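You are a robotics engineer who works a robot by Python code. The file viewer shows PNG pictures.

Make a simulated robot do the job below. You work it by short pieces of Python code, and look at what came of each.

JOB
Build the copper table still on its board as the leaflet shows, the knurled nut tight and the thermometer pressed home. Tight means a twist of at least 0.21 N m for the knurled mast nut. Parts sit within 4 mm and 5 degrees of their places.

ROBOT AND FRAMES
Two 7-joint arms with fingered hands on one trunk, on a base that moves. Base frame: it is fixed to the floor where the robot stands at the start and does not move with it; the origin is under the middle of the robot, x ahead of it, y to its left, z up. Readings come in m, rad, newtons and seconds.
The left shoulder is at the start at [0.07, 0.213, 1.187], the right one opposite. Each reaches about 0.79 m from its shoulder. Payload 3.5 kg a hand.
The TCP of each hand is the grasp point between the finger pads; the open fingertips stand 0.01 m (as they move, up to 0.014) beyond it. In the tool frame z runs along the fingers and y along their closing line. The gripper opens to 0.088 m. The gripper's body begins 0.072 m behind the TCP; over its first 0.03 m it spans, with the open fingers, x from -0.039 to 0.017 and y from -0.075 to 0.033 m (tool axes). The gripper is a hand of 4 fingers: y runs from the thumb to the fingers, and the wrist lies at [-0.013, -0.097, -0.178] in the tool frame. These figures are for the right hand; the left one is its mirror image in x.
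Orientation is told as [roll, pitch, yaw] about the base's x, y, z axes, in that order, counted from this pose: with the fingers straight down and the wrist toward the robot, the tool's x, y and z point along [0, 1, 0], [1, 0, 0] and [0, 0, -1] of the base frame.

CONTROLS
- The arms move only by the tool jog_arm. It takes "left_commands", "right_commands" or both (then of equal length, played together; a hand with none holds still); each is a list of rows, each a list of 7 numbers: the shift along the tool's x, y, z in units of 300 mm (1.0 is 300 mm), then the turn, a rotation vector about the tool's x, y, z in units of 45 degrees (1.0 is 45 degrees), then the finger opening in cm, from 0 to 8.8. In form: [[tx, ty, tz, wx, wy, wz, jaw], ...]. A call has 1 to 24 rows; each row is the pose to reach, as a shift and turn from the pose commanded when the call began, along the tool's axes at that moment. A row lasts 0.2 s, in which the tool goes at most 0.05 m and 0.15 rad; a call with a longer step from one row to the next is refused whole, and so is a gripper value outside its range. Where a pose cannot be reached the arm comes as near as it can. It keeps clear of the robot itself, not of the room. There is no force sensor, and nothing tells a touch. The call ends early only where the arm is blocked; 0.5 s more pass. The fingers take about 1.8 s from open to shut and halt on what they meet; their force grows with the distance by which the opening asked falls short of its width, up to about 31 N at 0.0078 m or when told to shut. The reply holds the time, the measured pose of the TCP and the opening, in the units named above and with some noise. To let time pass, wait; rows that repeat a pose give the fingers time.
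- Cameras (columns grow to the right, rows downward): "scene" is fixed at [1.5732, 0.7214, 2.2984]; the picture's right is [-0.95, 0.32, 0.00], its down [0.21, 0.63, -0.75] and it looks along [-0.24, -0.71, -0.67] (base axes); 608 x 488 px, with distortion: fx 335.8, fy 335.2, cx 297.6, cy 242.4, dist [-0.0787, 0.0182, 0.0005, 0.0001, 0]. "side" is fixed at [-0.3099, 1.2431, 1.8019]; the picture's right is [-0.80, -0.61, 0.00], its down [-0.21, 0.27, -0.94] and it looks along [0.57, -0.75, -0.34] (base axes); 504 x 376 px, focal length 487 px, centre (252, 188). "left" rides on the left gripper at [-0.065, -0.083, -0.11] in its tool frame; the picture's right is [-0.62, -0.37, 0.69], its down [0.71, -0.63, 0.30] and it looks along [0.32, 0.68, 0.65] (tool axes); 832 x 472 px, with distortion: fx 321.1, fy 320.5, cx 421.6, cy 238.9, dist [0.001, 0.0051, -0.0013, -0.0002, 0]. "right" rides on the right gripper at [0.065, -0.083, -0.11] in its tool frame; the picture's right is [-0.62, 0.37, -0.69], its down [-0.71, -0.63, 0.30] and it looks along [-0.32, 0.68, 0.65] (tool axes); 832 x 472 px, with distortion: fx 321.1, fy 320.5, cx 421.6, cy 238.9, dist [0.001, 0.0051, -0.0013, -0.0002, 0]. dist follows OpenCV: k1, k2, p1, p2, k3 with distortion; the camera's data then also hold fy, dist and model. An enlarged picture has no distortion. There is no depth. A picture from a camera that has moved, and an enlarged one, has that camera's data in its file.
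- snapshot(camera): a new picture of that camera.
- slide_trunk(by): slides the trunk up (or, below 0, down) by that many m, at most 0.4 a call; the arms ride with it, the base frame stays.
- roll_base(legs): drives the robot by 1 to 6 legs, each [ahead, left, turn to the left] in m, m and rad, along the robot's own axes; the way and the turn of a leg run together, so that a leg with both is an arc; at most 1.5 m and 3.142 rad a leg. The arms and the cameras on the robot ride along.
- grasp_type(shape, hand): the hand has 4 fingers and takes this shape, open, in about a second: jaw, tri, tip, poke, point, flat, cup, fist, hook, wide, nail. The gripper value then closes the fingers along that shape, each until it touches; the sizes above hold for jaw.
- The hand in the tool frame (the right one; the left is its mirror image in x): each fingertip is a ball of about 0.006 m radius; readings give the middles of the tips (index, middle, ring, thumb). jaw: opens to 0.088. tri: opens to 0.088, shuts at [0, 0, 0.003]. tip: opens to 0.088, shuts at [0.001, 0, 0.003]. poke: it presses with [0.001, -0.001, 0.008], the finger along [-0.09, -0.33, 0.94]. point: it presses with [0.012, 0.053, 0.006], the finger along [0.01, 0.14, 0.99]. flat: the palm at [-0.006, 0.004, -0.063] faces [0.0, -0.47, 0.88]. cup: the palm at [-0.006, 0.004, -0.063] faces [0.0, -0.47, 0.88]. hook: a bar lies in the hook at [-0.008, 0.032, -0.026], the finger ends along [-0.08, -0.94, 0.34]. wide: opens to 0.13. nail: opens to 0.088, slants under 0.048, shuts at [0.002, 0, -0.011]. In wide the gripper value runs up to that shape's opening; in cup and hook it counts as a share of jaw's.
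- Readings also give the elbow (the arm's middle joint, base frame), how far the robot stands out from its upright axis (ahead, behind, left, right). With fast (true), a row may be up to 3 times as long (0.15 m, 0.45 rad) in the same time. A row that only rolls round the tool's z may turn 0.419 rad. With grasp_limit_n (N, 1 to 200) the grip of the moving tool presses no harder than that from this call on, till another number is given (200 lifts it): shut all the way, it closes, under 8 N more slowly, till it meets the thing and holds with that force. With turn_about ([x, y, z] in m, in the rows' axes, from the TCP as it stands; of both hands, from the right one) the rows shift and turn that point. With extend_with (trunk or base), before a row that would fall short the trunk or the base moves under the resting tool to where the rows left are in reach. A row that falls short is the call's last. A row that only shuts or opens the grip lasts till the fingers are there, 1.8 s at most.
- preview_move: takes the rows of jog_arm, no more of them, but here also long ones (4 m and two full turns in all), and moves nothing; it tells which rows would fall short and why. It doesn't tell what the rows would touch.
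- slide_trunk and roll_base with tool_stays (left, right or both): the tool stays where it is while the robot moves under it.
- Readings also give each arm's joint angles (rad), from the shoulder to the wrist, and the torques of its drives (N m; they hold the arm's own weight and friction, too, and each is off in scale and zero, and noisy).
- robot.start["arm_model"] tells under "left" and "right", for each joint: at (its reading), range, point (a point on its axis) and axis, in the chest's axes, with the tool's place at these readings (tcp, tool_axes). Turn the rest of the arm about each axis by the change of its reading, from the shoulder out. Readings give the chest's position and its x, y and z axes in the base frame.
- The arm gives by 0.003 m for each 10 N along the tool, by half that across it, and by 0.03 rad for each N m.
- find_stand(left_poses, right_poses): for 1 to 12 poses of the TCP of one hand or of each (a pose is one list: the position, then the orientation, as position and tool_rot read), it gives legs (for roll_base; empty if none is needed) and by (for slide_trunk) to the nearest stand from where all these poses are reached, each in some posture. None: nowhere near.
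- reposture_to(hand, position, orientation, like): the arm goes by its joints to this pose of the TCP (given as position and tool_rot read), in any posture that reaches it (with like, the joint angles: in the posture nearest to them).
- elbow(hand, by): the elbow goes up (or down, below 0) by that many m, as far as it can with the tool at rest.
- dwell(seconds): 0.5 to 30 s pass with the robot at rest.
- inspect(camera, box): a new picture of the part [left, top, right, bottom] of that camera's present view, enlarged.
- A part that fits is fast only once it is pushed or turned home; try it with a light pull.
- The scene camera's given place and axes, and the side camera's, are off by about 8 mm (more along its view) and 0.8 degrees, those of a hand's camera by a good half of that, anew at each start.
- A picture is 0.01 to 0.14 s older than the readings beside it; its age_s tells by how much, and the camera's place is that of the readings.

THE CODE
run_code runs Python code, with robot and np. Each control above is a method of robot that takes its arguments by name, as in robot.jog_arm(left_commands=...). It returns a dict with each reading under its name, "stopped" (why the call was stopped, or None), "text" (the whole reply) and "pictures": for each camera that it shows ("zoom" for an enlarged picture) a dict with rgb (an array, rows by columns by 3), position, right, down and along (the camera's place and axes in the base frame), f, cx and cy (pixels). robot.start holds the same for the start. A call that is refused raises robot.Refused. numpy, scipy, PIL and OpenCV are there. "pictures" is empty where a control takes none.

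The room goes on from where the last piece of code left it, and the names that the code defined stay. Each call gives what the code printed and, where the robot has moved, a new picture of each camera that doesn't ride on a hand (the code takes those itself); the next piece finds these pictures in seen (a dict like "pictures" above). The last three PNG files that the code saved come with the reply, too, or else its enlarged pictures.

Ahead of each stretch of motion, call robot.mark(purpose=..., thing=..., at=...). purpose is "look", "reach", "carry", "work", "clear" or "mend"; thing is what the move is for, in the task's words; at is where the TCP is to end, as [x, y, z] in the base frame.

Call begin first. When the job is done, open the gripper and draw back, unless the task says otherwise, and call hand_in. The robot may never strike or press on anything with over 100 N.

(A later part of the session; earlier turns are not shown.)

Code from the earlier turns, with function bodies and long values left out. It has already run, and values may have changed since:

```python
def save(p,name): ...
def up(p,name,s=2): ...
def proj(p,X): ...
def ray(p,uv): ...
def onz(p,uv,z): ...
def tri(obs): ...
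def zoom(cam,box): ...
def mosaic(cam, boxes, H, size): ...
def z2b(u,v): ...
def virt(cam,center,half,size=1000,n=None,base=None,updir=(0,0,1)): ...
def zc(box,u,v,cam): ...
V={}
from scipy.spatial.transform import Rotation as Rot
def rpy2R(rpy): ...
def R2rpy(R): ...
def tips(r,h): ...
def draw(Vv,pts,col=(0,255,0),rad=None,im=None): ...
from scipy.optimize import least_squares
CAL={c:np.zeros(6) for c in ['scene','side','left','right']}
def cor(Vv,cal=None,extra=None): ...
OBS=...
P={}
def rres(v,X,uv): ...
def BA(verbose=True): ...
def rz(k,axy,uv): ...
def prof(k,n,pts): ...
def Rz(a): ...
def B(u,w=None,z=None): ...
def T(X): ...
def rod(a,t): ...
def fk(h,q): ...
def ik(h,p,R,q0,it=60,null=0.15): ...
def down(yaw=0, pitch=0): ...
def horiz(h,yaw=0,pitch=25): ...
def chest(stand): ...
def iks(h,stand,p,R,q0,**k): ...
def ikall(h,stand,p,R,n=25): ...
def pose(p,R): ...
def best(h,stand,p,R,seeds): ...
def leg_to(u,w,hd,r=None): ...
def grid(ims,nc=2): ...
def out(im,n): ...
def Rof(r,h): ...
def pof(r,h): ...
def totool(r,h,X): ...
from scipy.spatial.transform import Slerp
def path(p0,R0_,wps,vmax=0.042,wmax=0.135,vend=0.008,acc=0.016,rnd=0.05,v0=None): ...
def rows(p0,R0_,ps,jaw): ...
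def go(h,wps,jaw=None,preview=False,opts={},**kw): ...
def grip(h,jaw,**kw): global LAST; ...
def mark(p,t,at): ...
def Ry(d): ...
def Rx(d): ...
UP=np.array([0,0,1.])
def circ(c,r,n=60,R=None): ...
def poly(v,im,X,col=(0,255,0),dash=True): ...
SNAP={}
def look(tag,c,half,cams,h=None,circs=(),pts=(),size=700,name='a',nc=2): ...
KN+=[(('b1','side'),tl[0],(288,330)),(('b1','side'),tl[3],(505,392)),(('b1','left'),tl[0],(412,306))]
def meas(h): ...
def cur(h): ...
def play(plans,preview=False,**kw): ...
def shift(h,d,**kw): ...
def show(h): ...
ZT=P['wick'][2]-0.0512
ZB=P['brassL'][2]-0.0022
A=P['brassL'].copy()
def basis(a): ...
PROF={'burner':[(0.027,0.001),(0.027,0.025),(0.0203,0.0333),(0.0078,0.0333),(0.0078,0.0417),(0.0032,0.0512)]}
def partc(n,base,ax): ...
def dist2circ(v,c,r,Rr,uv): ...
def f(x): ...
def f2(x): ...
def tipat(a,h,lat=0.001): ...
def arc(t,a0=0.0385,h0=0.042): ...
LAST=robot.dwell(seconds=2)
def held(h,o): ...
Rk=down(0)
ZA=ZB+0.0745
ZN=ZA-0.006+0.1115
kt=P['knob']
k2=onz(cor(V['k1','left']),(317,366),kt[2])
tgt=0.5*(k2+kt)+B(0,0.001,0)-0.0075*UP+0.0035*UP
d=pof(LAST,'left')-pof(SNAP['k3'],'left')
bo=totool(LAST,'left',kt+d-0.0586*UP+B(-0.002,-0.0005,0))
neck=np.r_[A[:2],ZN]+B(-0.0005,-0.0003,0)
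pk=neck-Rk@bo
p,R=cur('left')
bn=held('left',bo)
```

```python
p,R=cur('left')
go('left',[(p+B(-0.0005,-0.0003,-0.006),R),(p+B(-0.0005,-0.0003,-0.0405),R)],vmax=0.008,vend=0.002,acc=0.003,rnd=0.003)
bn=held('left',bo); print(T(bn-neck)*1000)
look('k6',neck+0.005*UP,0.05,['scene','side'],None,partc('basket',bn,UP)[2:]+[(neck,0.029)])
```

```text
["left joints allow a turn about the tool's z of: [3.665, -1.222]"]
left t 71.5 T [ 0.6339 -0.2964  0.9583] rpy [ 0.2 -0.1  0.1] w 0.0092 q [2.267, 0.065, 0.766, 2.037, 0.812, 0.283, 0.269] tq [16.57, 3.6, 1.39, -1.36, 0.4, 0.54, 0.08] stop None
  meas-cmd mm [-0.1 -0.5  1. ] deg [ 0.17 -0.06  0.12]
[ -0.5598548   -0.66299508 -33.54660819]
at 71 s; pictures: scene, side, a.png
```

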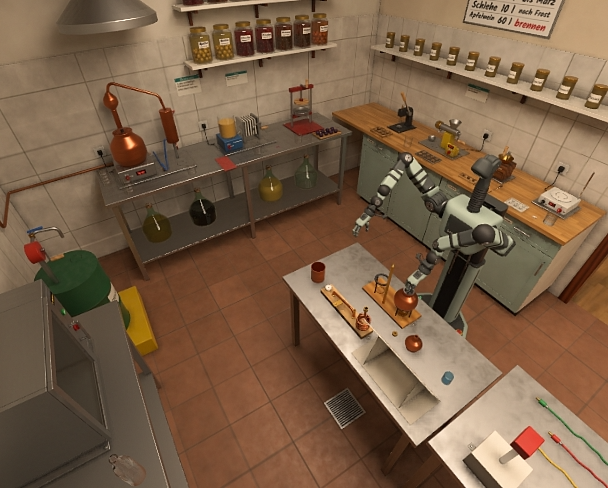

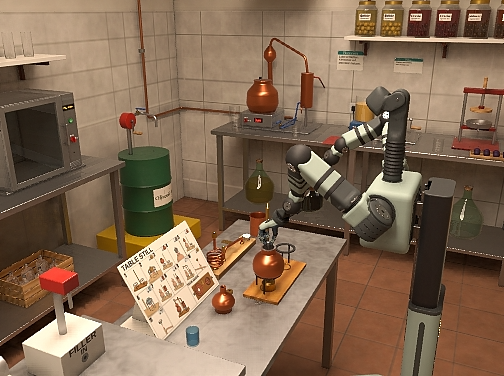

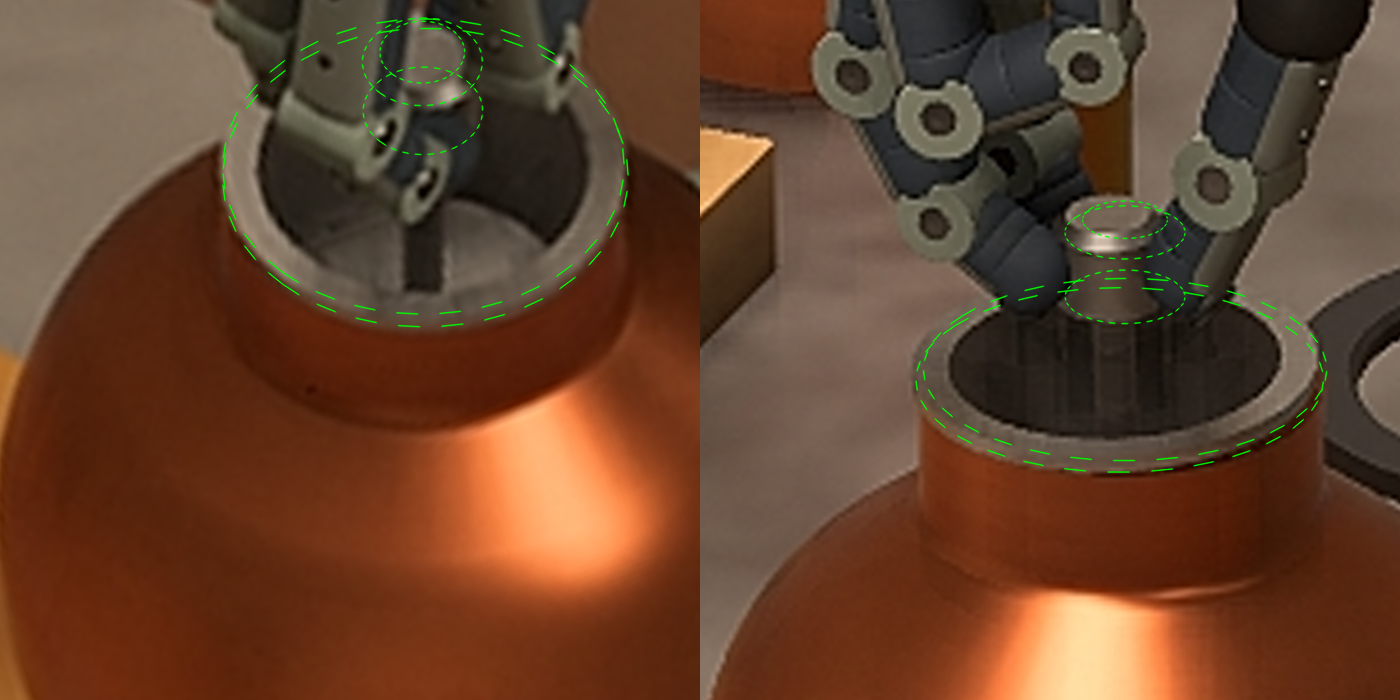

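```python
OBS['k1','left']=dict(knob=(317,366)); OBS['k2','left']=dict(knob=(318,370))
tl=tips(SNAP['k2'],'left'); KN+=[(('k2','left'),tl[1],(368,298)),(('k2','left'),tl[0],(443,334)),(('k2','side'),tl[1],(256,385)),(('k2','side'),tl[3],(566,427))]
tl=tips(SNAP['k1'],'left'); KN+=[(('k1','left'),tl[1],(394,108)),(('k1','left'),tl[0],(482,154)),(('k1','side'),tl[1],(255,165)),(('k1','side'),tl[3],(566,203))]
Pold=dict(P); CALold={c:CAL[c].copy() for c in CAL}
ex=BA(False); print({c:(CAL[c]*1000).round(1).tolist() for c in CAL}); print([(n,(T(P[n]-Pold[n])*1000).round(1).tolist()) for n in ['brassL','brassR','helmet','coil','stud']])
dA=P['brassL']-Pold['brassL']; A=P['brassL'].copy(); neck=neck+dA; ZB+=dA[2]; ZA+=dA[2]; ZN+=dA[2]; ZT+=dA[2]
ht=P['helmet']; Rh=down(0); gh=ht-0.011*UP+0.0035*UP
mark('clear','basket',cur('left')[0]+0.04*UP)
grip('left',3.6)
p,R=cur('left')
mark('reach','helmet',gh)
go('left',[(p+0.04*UP,R,0.02),(gh+B(-0.01,-0.02,0.14),Rh),(gh+0.06*UP,Rh),(gh+0.022*UP,Rh,0.015)],vmax=0.04,vend=0.004,acc=0.012,rnd=[0.022,0.06,0.02])
PROF['helmet']=[(0.0333,0),(0.044,0.0355),(0.011,0.076),(0.011,0.098),(0.0068,0.098)]
look('h1',ht,0.05,['scene','side','left'],'left',partc('helmet',ht-0.098*UP,UP))
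look('h1b',neck,0.05,['scene','side'],None,partc('basket',neck-0.0335*UP,UP)[2:],name='b')
```

```text
{'scene': [2.4, 5.4, -2.0, -6.8, -10.6, 11.0], 'side': [-0.7, -3.7, 7.4, -2.6, -4.5, 1.1], 'left': [-1.6, -1.2, 1.3, 10.1, 3.7, -2.3], 'right': [-3.2, -4.2, 0.7, -0.9, -0.5, -4.9]}
[('brassL', [-0.4, 0.1, -0.4]), ('brassR', [-0.3, 0.1, -0.4]), ('helmet', [-0.2, 0.2, -0.3]), ('coil', [-0.1, 0.0, -0.4]), ('stud', [-0.2, 0.0, -0.2])]
left t 73.0 T [ 0.6328 -0.2957  0.9565] rpy [ 0.2 -0.1  0.1] w 0.0355 q [2.267, 0.066, 0.764, 2.037, 0.812, 0.284, 0.269] tq [17.75, 2.31, 2.02, -1.57, 0.24, 0.43, 0.12] stop None
[[-6.8, 24.5, 3.9], [7.0, 24.0, 3.3], [20.5, -7.1, -47.0], [0.1, -24.7, 2.1]]
["left joints allow a turn about the tool's z of: [1.745, -1.396]"]
left t 76.3 T [ 0.7349 -0.1105  0.8543] rpy [ 0.2 -0.1  0.1] w 0.0354 q [1.955, 0.483, 0.45, 1.62, 0.332, 0.281, -0.48] tq [21.31, -1.58, 2.48, -1.53, -0.32, 0.42, 0.15] stop None
  meas-cmd mm [-1.7  0.4  0.8] deg [ 0.17 -0.06  0.12]
at 76 s; pictures: scene, side, a.png, b.png
```

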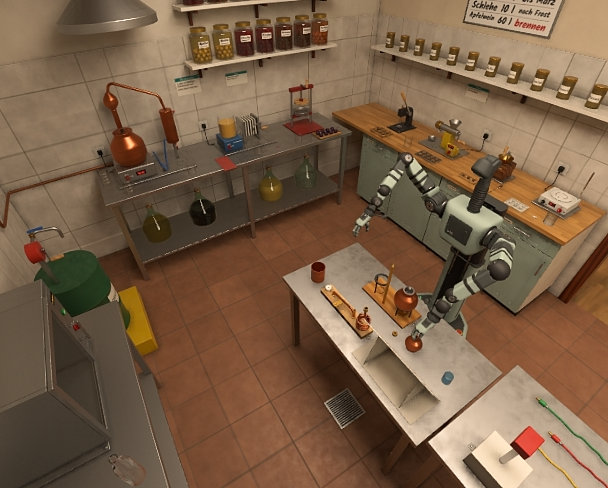

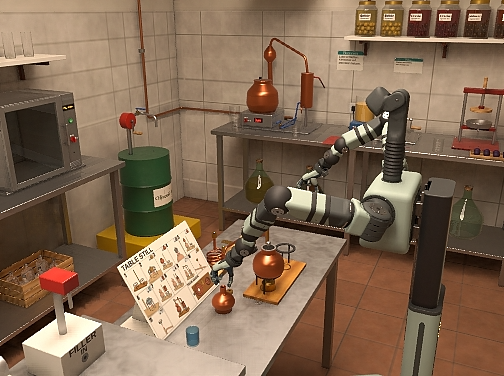

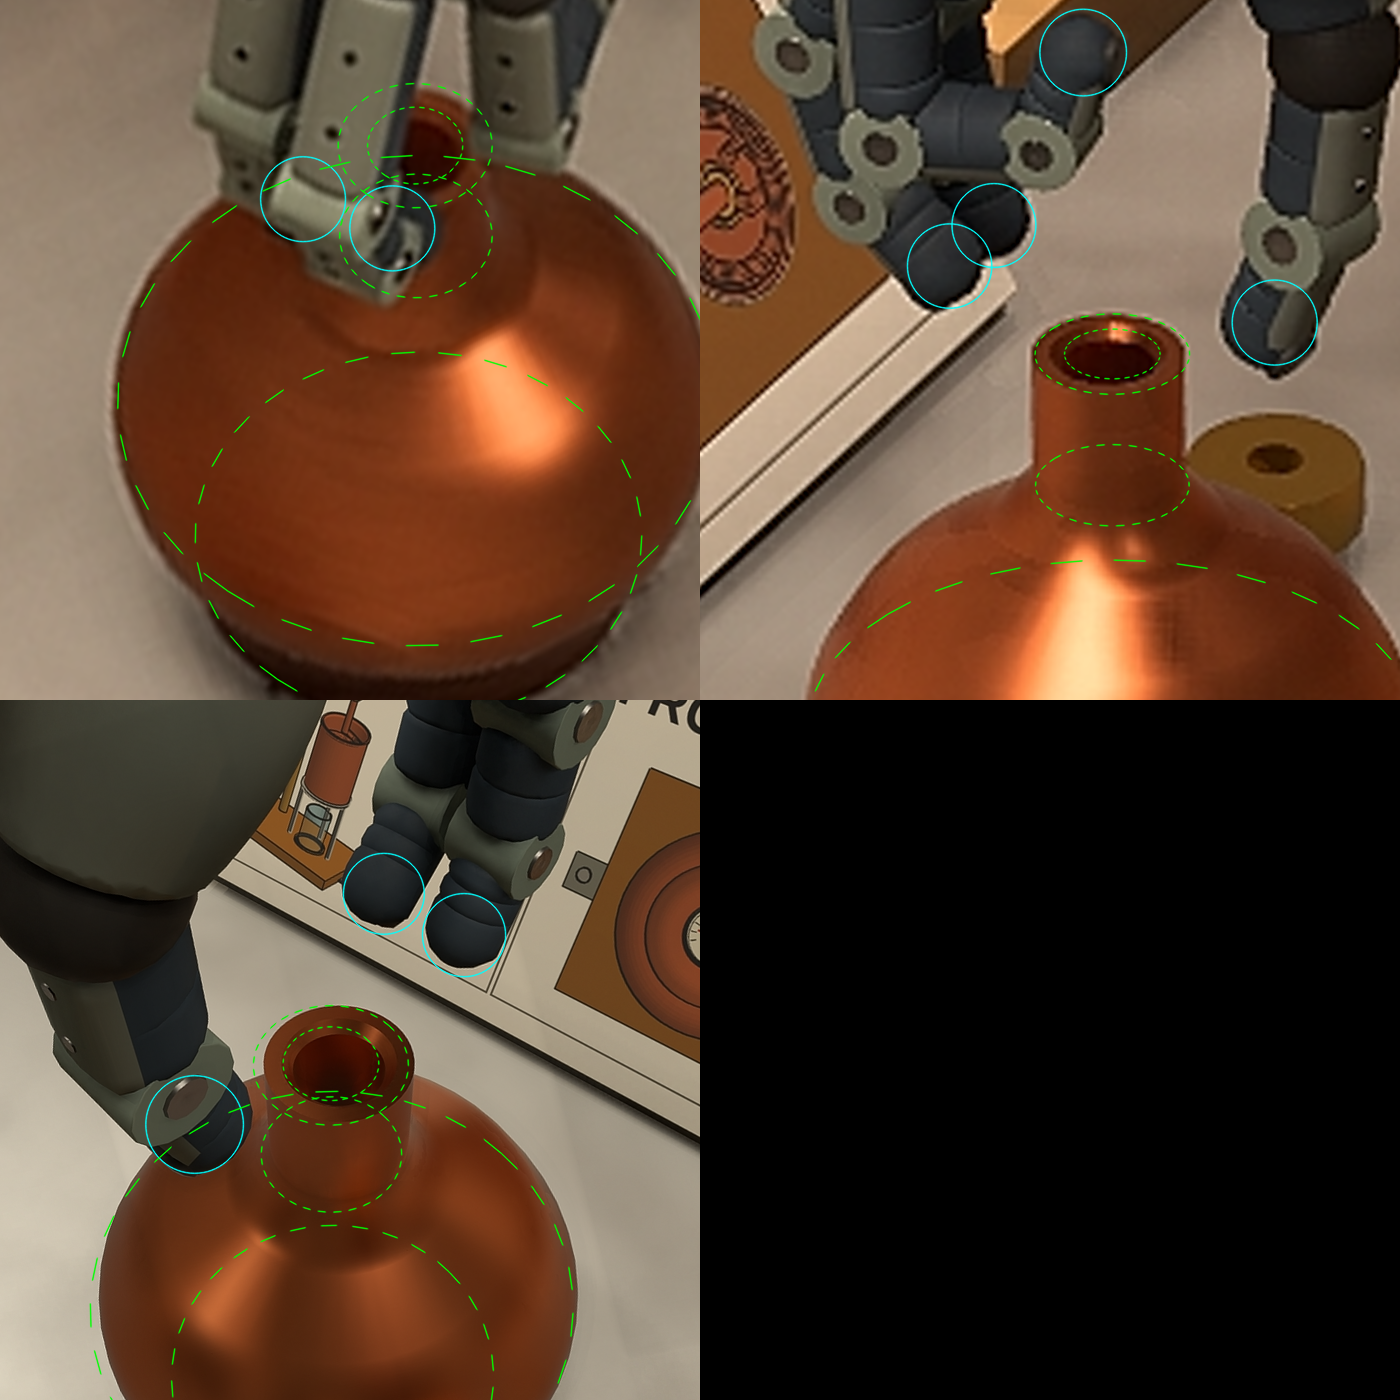

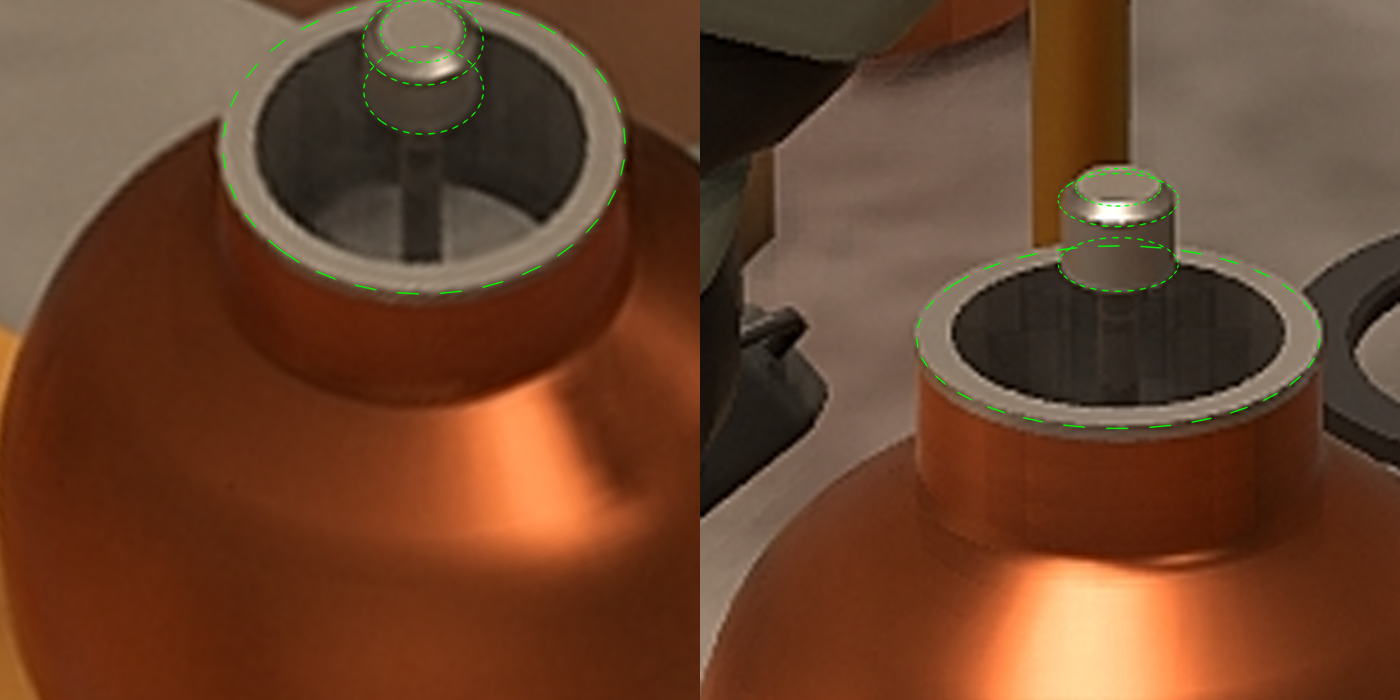

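```python
go('left',[(gh+B(0.001,-0.0005,-0.0005),Rh)],vmax=0.012,vend=0.003,acc=0.005)
grip('left',0,grasp_limit_n=13); SNAP['h2']=LAST
mark('carry','helmet',neck+0.07*UP)
shift('left',0.012*UP,vmax=0.006,vend=0.003,acc=0.003)
print(LAST['left_fingertips'])
d=pof(LAST,'left')-pof(SNAP['h2'],'left')
look('h3',ht-0.035*UP,0.07,['scene','side','left'],'left',partc('helmet',ht+d-0.098*UP,UP))
```

```text
["left joints allow a turn about the tool's z of: [1.745, -1.396]"]
left t 77.5 T [ 0.7376 -0.1105  0.8316] rpy [ 0.2 -0.1  0.1] w 0.0354 q [1.887, 0.463, 0.447, 1.569, 0.297, 0.298, -0.483] tq [20.69, -1.95, 2.24, -1.6, -0.43, 0.34, 0.15] stop None
  meas-cmd mm [-0.   0.9  0.6] deg [ 0.17 -0.06  0.12]
left t 79.0 T [ 0.7374 -0.1105  0.8318] rpy [ 0.2 -0.1  0.1] w 0.0141 q [1.887, 0.464, 0.447, 1.571, 0.297, 0.297, -0.483] tq [21.08, -0.95, 2.18, -1.5, -0.29, 0.48, 0.12] stop None
[[-7.1, 11.0, 4.4], [7.8, 12.5, 3.3], [21.4, -6.6, -47.4], [0.2, -15.4, 2.7]]
["left joints allow a turn about the tool's z of: [1.745, -1.396]"]
left t 80.1 T [ 0.7378 -0.1103  0.8442] rpy [ 0.2 -0.1  0.1] w 0.0128 q [1.922, 0.468, 0.447, 1.592, 0.314, 0.286, -0.478] tq [23.59, -1.36, 2.6, -1.66, -0.4, 0.62, 0.16] stop None
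  meas-cmd mm [0.2 1.  1.2] deg [ 0.17 -0.06  0.12]
[[-0.0071, 0.011, 0.0044], [0.0079, 0.0117, 0.0032], [0.0204, -0.0051, -0.0541], [-0.0004, -0.014, 0.0018]]
at 80 s; pictures: scene, side, a.png
```

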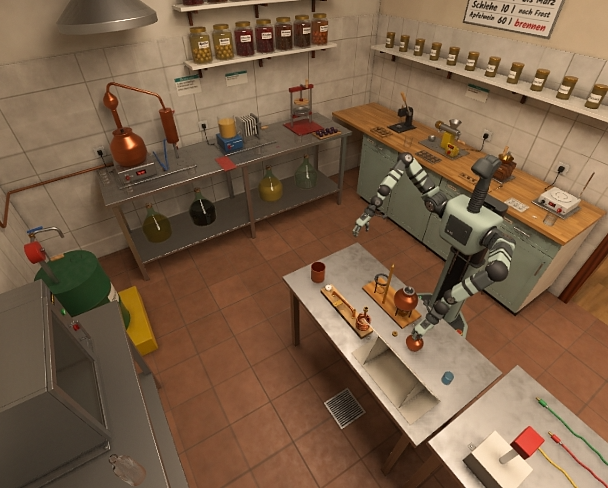

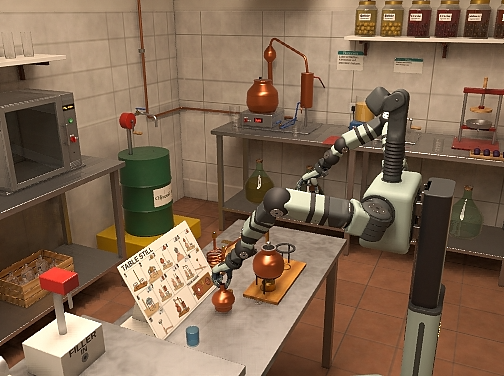

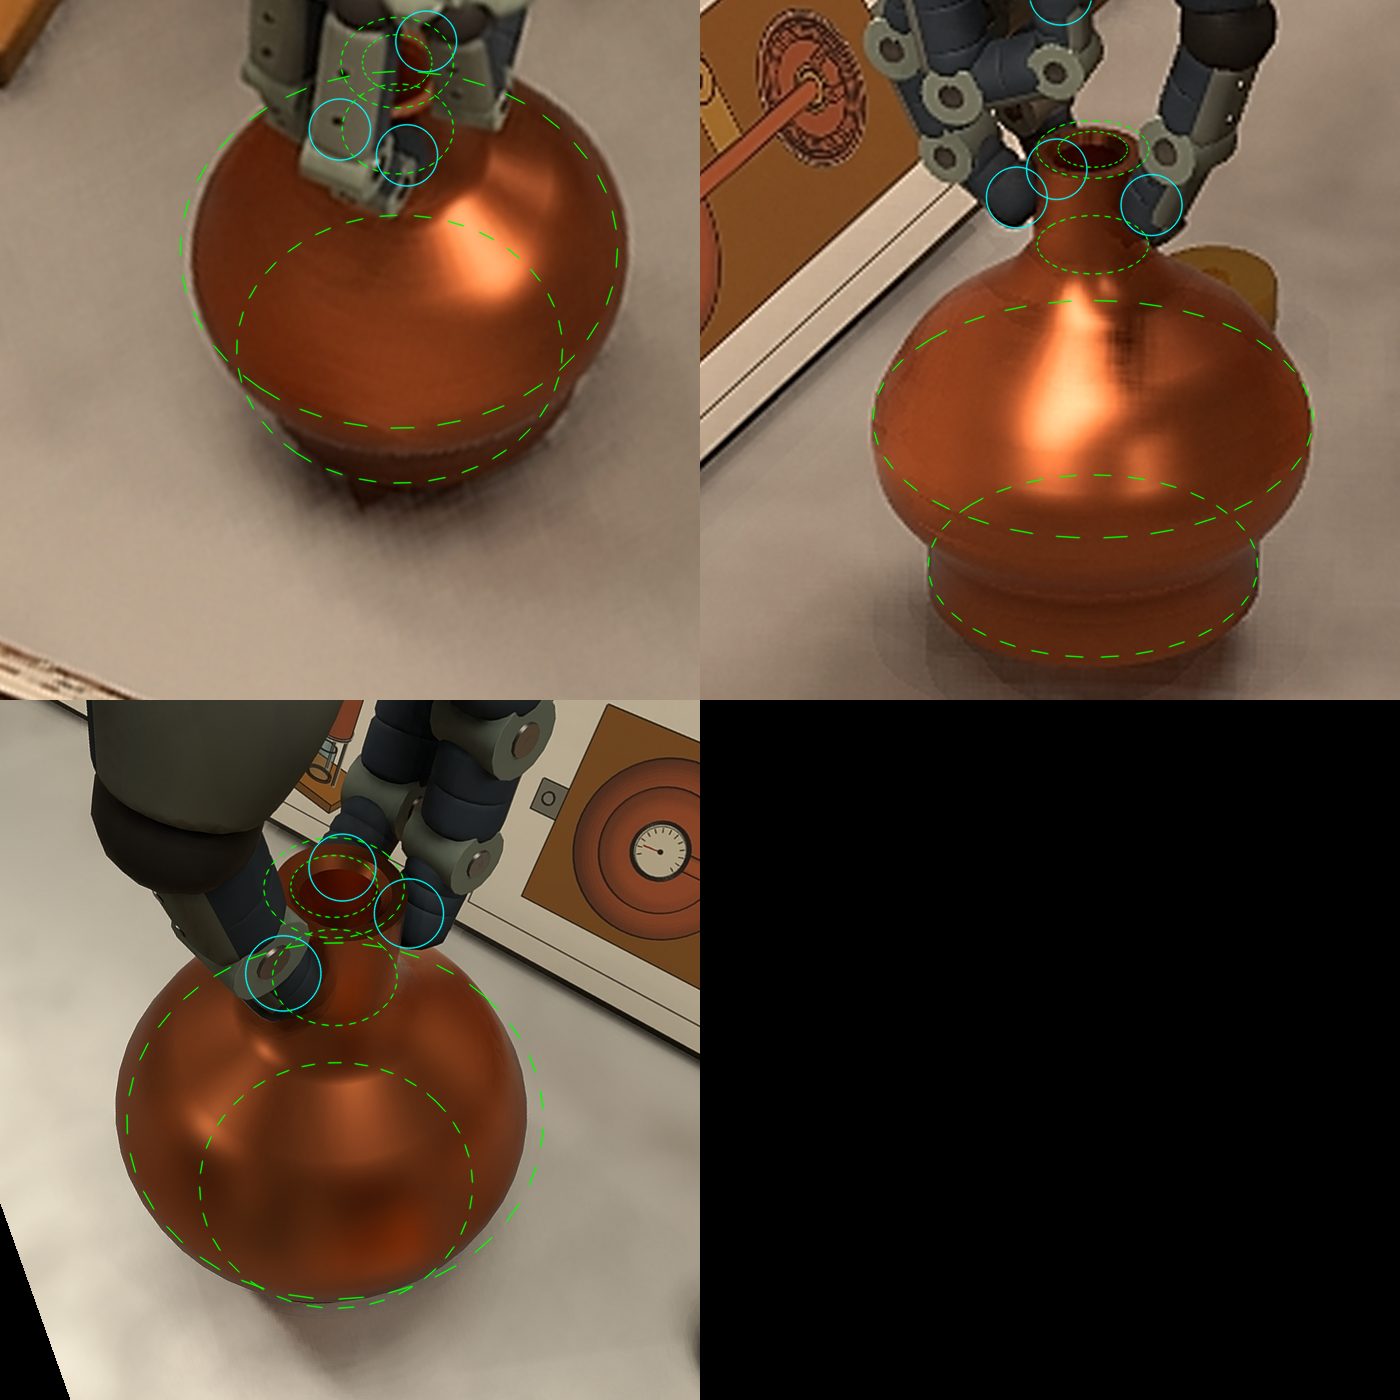

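```python
def fitaxis(obs,top0,ax0=UP):
    """obs: (viewkey, depth below top, u, v or None). returns top point, axis"""
    cv={k:cor(V[k]) for k in {o[0] for o in obs}}
    def un(x):
        a=np.array([x[3],x[4],1.]); return x[:3],a/np.linalg.norm(a)
    def f(x):
        t,a=un(x); r=[]
        for k,dz,u,v in obs:
            X=t-a*dz; q=proj(cv[k],X)[0]; s=np.linalg.norm(X-cv[k]['position'])/cv[k]['f']*1000
            r.append((q[0]-u)*s)
            if v is not None: r.append((q[1]-v)*s)
        return np.r_[r,(x[:3]-top0)*30,(x[3:]-ax0[:2])*1.0]
    s=least_squares(f,np.r_[top0,ax0[:2]],x_scale=[.001]*3+[.01]*2); t,a=un(s.x)
    print('top',T(t).round(4),'tilt(u,w) deg',np.degrees(T(a)[:2]).round(1),'res',s.fun[:-5].round(1)); return t,a
def level(R,a):
    # turn R so that the held axis a becomes upright
    c=np.cross(a,UP); return Rot.from_rotvec(c/max(np.linalg.norm(c),1e-9)*np.arcsin(np.linalg.norm(c))).as_matrix()@R
t,a=fitaxis([(('h3','scene'),0.0625,409.5,None),(('h3','side'),0.0625,392.5,None),(('h3','side'),0.098,394,None),(('h3','side'),0,388,153),(('h3','left'),0,341,187),(('h3','left'),0.0625,321.5,None)],ht+d)
bo=totool(LAST,'left',t-0.098*a); ao=Rof(LAST,'left').T@a
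Rh2=level(Rh,Rh@ao)
ph=neck-Rh2@bo
p,R=cur('left')
mark('carry','helmet',ph-0.014*UP)
go('left',[(p+B(-0.02,0,0.235),Rh2),(ph+0.052*UP,Rh2),(ph+0.009*UP,Rh2,0.012)],vmax=0.038,vend=0.003,acc=0.009,rnd=[0.09,0.016])
bn=held('left',bo); an=Rof(LAST,'left')@ao; print(T(bn-neck)*1000)
look('h4',neck+0.045*UP,0.07,['scene','side','left'],None,partc('helmet',bn,an)+[(neck,0.029)],size=800)
```

```text
top [ 0.7382 -0.111   0.8501] tilt(u,w) deg [ 2.3 -2.5] res [ 0.4 -0.1  0.1 -0.1 -0.1 -0.1  0.1  0.4]
["left joints allow a turn about the tool's z of: [3.665, -1.047]"]
left t 84.0 T [ 0.6329 -0.2989  1.0387] rpy [-2.1 -2.3  0.1] w 0.0125 q [2.491, 0.136, 0.817, 2.091, 0.801, 0.129, 0.267] tq [17.6, 3.77, 2.45, -2.66, 0.29, 0.65, 0.16] stop None
  meas-cmd mm [ 0.  -2.   1.3] deg [0.25 0.01 0.03]
[-0.00391899 -1.64061028 10.26250482]
at 84 s; pictures: scene, side, a.png
```

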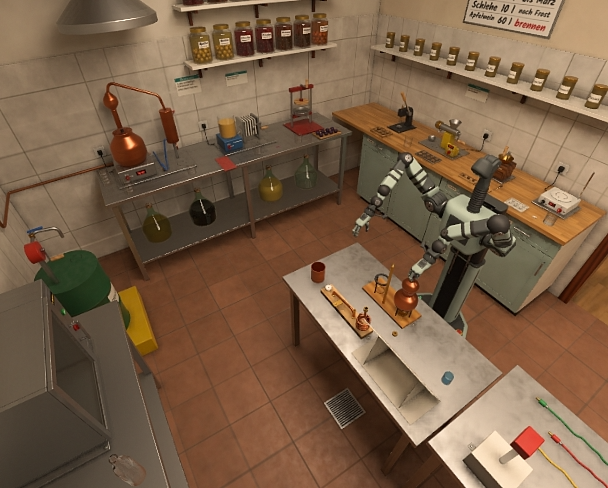

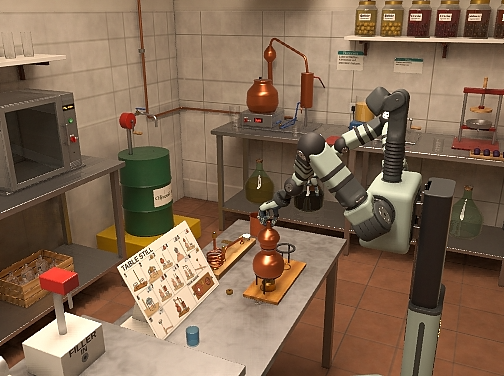

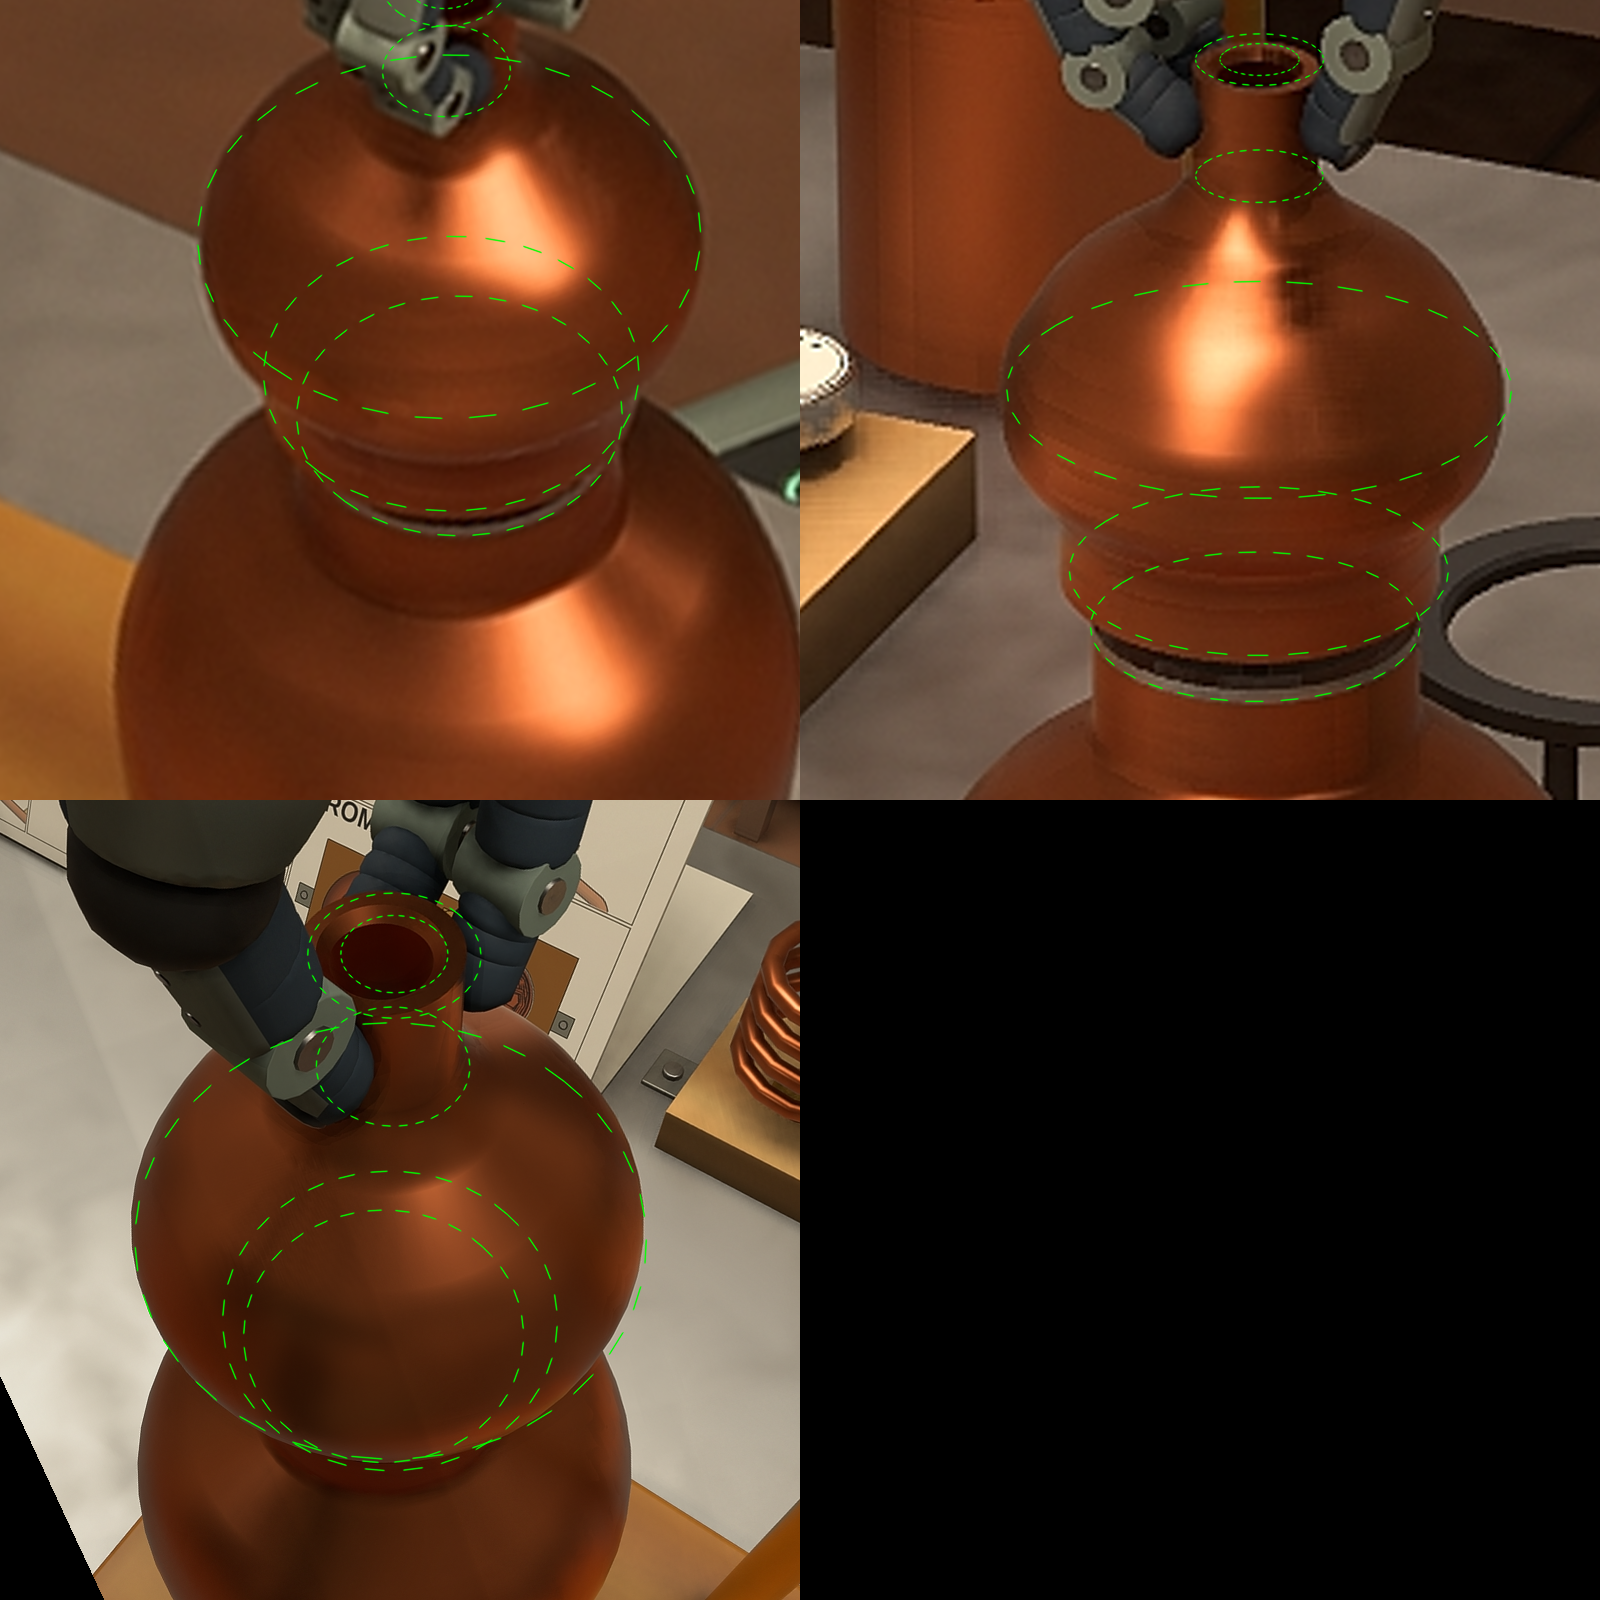

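```python
t,a=fitaxis([(('h4','scene'),0.0625,450.5,None),(('h4','side'),0.0625,453.5,None),(('h4','side'),0.098,450.5,None),(('h4','side'),0,455,66),(('h4','left'),0,385,161),(('h4','left'),0.0625,388,None)],bn+0.098*an)
err=t-0.098*a-neck; print(T(err)*1000)
p,R=cur('left')
c=np.r_[-err[:2],0]*0.9
go('left',[(p+c-0.003*UP,R),(p+c-0.0235*UP,R)],vmax=0.004,vend=0.002,acc=0.003,rnd=0.001)
dz=pof(LAST,'left')[2]-pof(SNAP['h4'],'left')[2]; bn=neck+UP*(err[2]+dz); print(err[2]+dz)
look('h5',neck+0.035*UP,0.07,['scene','side'],None,partc('helmet',bn,UP),size=800)
```

```text
top [ 0.633  -0.2983  1.0433] tilt(u,w) deg [-0.7 -0.2] res [ 0.1 -0.1  0.   0.4  0.4  0.2 -0.5  0.1]
[ 1.07439898 -0.7721749   8.96659136]
["left joints allow a turn about the tool's z of: [3.665, -1.222]"]
left t 85.6 T [ 0.633  -0.2967  1.015 ] rpy [-2.1 -2.4  0.1] w 0.012 q [2.44, 0.115, 0.792, 2.098, 0.789, 0.197, 0.284] tq [14.35, 1.94, 1.42, -1.45, 0.19, 0.3, 0.1] stop None
  meas-cmd mm [ 1.1 -0.6  1.1] deg [ 0.25 -0.1   0.03]
-0.014733408640907664
at 86 s; pictures: scene, side, a.png
```

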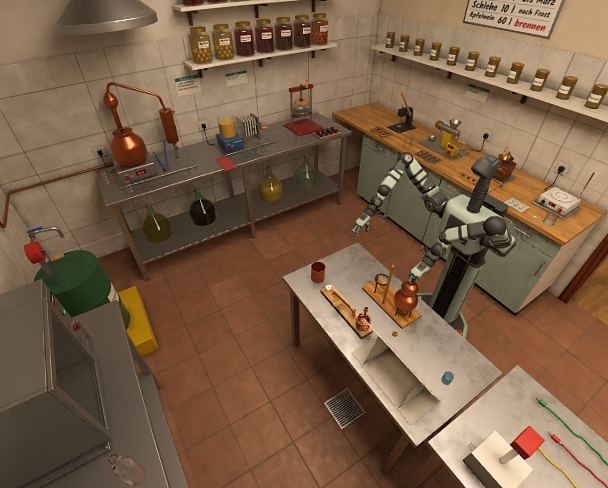

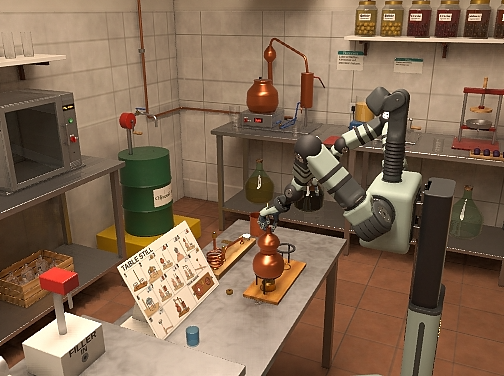

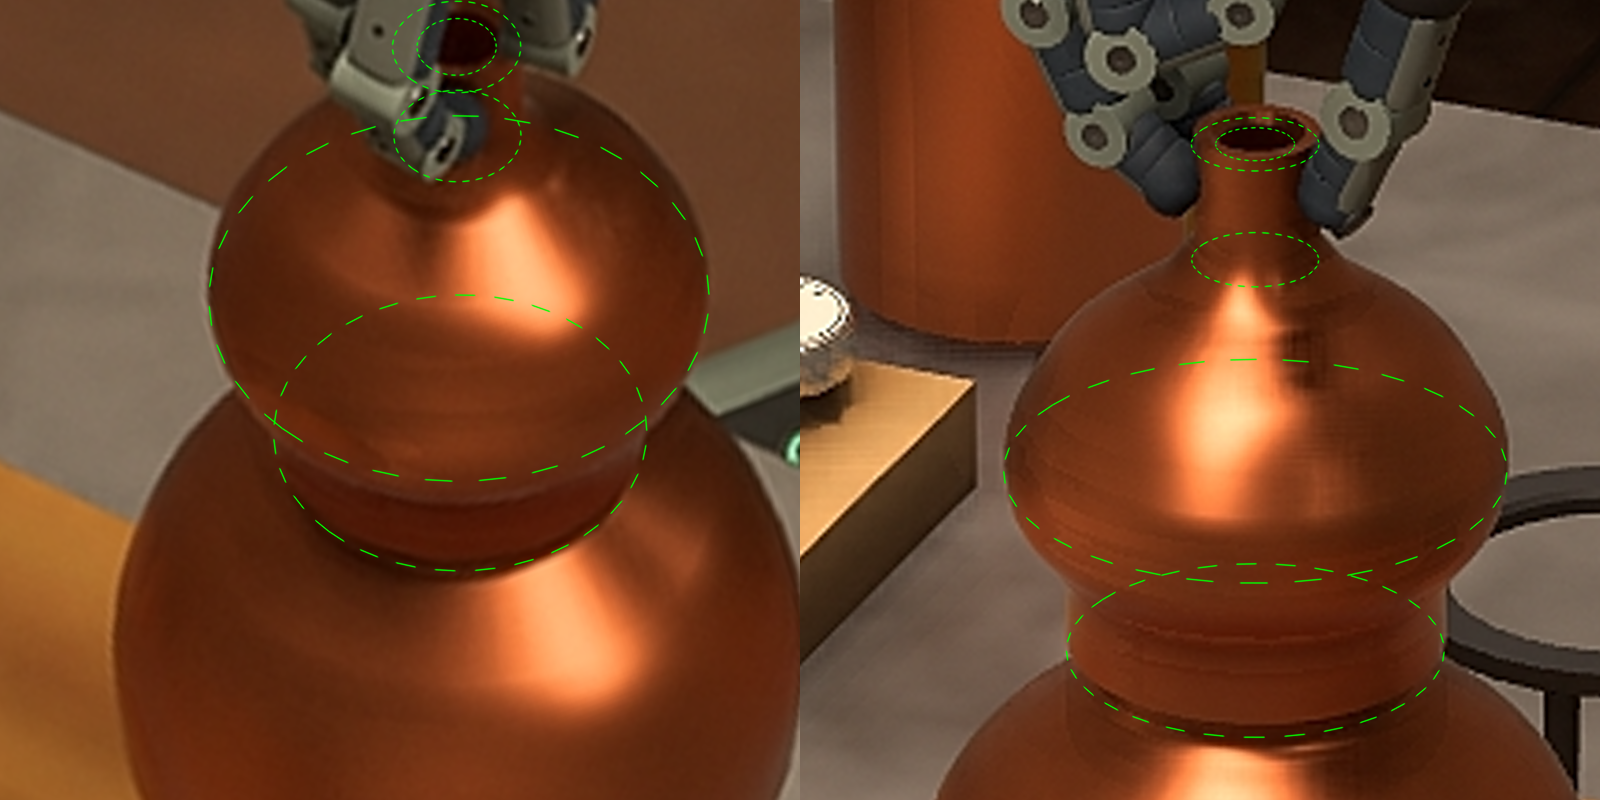

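```python
Bc=P['brassR'].copy(); Bt=T(Bc); print(Bt)
GP=[((0.60,-0.03,0.85),-15),((0.525,-0.25,0.82),-25),((0.525,-0.42,0.80),-12),((0.565,-0.482,0.79),2),((0.627,-0.482,0.785),2)]
qs=np.array(LAST['left_joint angles'])
def chain(stand,poses,q):
    o=[];prev=None
    for p,R in poses:
        q,e,m=iks('left',stand,p,R,q,it=25,null=0.08); o.append(round(float(m),2) if e<0.003 else -1)
    return o,q
q0=best('left',(0.15,-0.35,0,1.187),B(.73,.112,.77),horiz('left',5,35),[qs])[1]; print(q0.round(2))
for z in [1.22,1.27]:
  for st_ in [(0.14,-0.59,12),(0.10,-0.59,5),(0.10,-0.55,0),(0.06,-0.55,0),(0.08,-0.62,10),(0.12,-0.65,15),(0.16,-0.65,20),(0.05,-0.5,-8)]:
    o,q=chain(st_+(z,),[(B(*p),horiz('left',y,35)) for p,y in GP],q0); print(z,st_,o,q.round(2))
```

```text
[ 0.63341557 -0.48178104  0.75862201]
[1.4  0.59 0.56 1.19 0.56 0.9  1.27]
1.22 (0.14, -0.59, 12) [0.88, 0.38, 0.15, 0.07, 0.27] [ 0.86 -0.02  1.14  1.18 -0.49  1.74 -0.15]
1.22 (0.1, -0.59, 5) [1.0, 0.55, 0.2, 0.11, 0.31] [ 0.85  0.08  1.26  1.15 -0.44  1.69 -0.13]
1.22 (0.1, -0.55, 0) [0.97, 0.44, 0.1, 0.05, 0.25] [ 0.83  0.06  1.29  1.12 -0.43  1.76 -0.1 ]
1.22 (0.06, -0.55, 0) [1.03, 0.59, 0.22, 0.17, 0.38] [ 0.84  0.    1.43  0.94 -0.2   1.62  0.01]
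1.22 (0.08, -0.62, 10) [0.98, 0.67, 0.35, 0.24, 0.44] [ 0.87  0.04  1.33  1.05 -0.16  1.56  0.02]
1.22 (0.12, -0.65, 15) [0.95, 0.49, 0.34, 0.21, 0.4] [ 0.89  0.08  1.19  1.21 -0.4   1.61 -0.13]
1.22 (0.16, -0.65, 20) [0.88, 0.27, 0.26, 0.14, 0.34] [ 0.9   0.02  1.04  1.27 -0.59  1.67 -0.23]
1.22 (0.05, -0.5, -8) [0.92, 0.48, 0.14, 0.12, 0.34] [ 0.82 -0.    1.5   0.88 -0.19  1.67  0.03]
1.27 (0.14, -0.59, 12) [0.88, 0.49, 0.26, 0.22, 0.31] [ 0.75 -0.09  1.17  0.93 -0.28  1.58  0.06]
1.27 (0.1, -0.59, 5) [0.99, 0.59, 0.3, 0.26, 0.39] [ 0.77 -0.02  1.29  0.89 -0.2   1.54  0.11]
1.27 (0.1, -0.55, 0) [0.99, 0.48, 0.22, 0.21, 0.36] [ 0.74 -0.04  1.34  0.85 -0.21  1.59  0.12]
1.27 (0.06, -0.55, 0) [1.01, 0.61, 0.32, 0.32, 0.23] [ 0.77 -0.17  1.4   0.55 -0.01  1.41  0.23]
1.27 (0.08, -0.62, 10) [0.83, 0.68, 0.44, 0.38, 0.3] [ 0.8  -0.1   1.29  0.73 -0.02  1.39  0.22]
1.27 (0.12, -0.65, 15) [0.76, 0.63, 0.42, 0.34, 0.39] [ 0.81 -0.01  1.19  0.95 -0.2   1.46  0.1 ]
1.27 (0.16, -0.65, 20) [0.86, 0.51, 0.36, 0.28, 0.37] [ 0.79 -0.03  1.07  1.04 -0.36  1.52 -0.01]
1.27 (0.05, -0.5, -8) [1.01, 0.51, 0.25, 0.29, 0.18] [ 0.77 -0.22  1.49  0.39  0.    1.4   0.25]
at 86 s; pictures: none, as the robot has not moved
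```

```python
gl=P['glass'].copy(); gbase=np.r_[gl[:2],ZT]
Rg=horiz('left',5,35)
fw=B(np.cos(np.radians(5)),np.sin(np.radians(5)),0)
gg=gbase+0.0265*UP-fw*0.006
p,R=cur('left')
wp=[(p+0.035*UP,R,0.02),(B(0.63,-0.19,1.04),down(5)),(B(0.645,0.05,0.90),Slerp([0,1],Rot.from_matrix([down(0),Rg]))(0.85).as_matrix()),(gg-Rg[:,2]*0.09,Rg),(gg-Rg[:,2]*0.045,Rg,0.015)]
kw=dict(vmax=0.045,wmax=0.14,vend=0.005,acc=0.014,rnd=[0.02,0.06,0.06,0.03])
go('left',wp,jaw=7.0,preview=True,**kw)
mark('clear','helmet',p+0.035*UP)
grip('left',4.0)
mark('reach','glass',gg)
ps=path(p,R,wp,**kw); play({'left':(ps,[4.0]*4+[7.0]*(len(ps)-4))})
PROF['glass']=[(0.022,0),(0.023,0.0555)]
look('g1',gbase+0.04*UP-0.02*fw,0.07,['scene','side','left'],'left',partc('glass',gbase,UP))
look('h6',neck+0.045*UP,0.07,['scene','side'],None,partc('helmet',neck-0.0125*UP,UP),name='b')
```

```text
20 rows; every row is in reach
left fingertips at the last pose, as now bent (base frame): [[0.656, 0.269, 0.798], [0.647, 0.268, 0.787], [0.598, 0.236, 0.809], [0.658, 0.243, 0.792]]
left t 87.2 T [ 0.6316 -0.2974  1.0152] rpy [-1.9 -2.3  0.1] w 0.0395 q [2.436, 0.112, 0.791, 2.1, 0.789, 0.199, 0.288] tq [16.33, 3.0, 1.78, -1.96, 0.26, 0.48, 0.14] stop None
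[[-7.1, 26.3, 3.3], [8.0, 26.4, 3.4], [21.1, -6.0, -46.7], [0.5, -27.1, 2.7]]
["left joints allow a turn about the tool's z of: [4.712, -2.967]"]
left t 91.8 T [0.6924 0.107  0.7948] rpy [-55.1  -0.4  95.1] w 0.0712 q [1.553, 0.62, 0.436, 1.484, 0.723, 1.009, 1.504] tq [19.36, 0.95, 0.98, -0.32, 0.48, 0.64, 0.08] stop None
  meas-cmd mm [-0.3 -0.8  1.7] deg [ 0.4  -0.03  0.12]
at 92 s; pictures: scene, side, a.png, b.png
```

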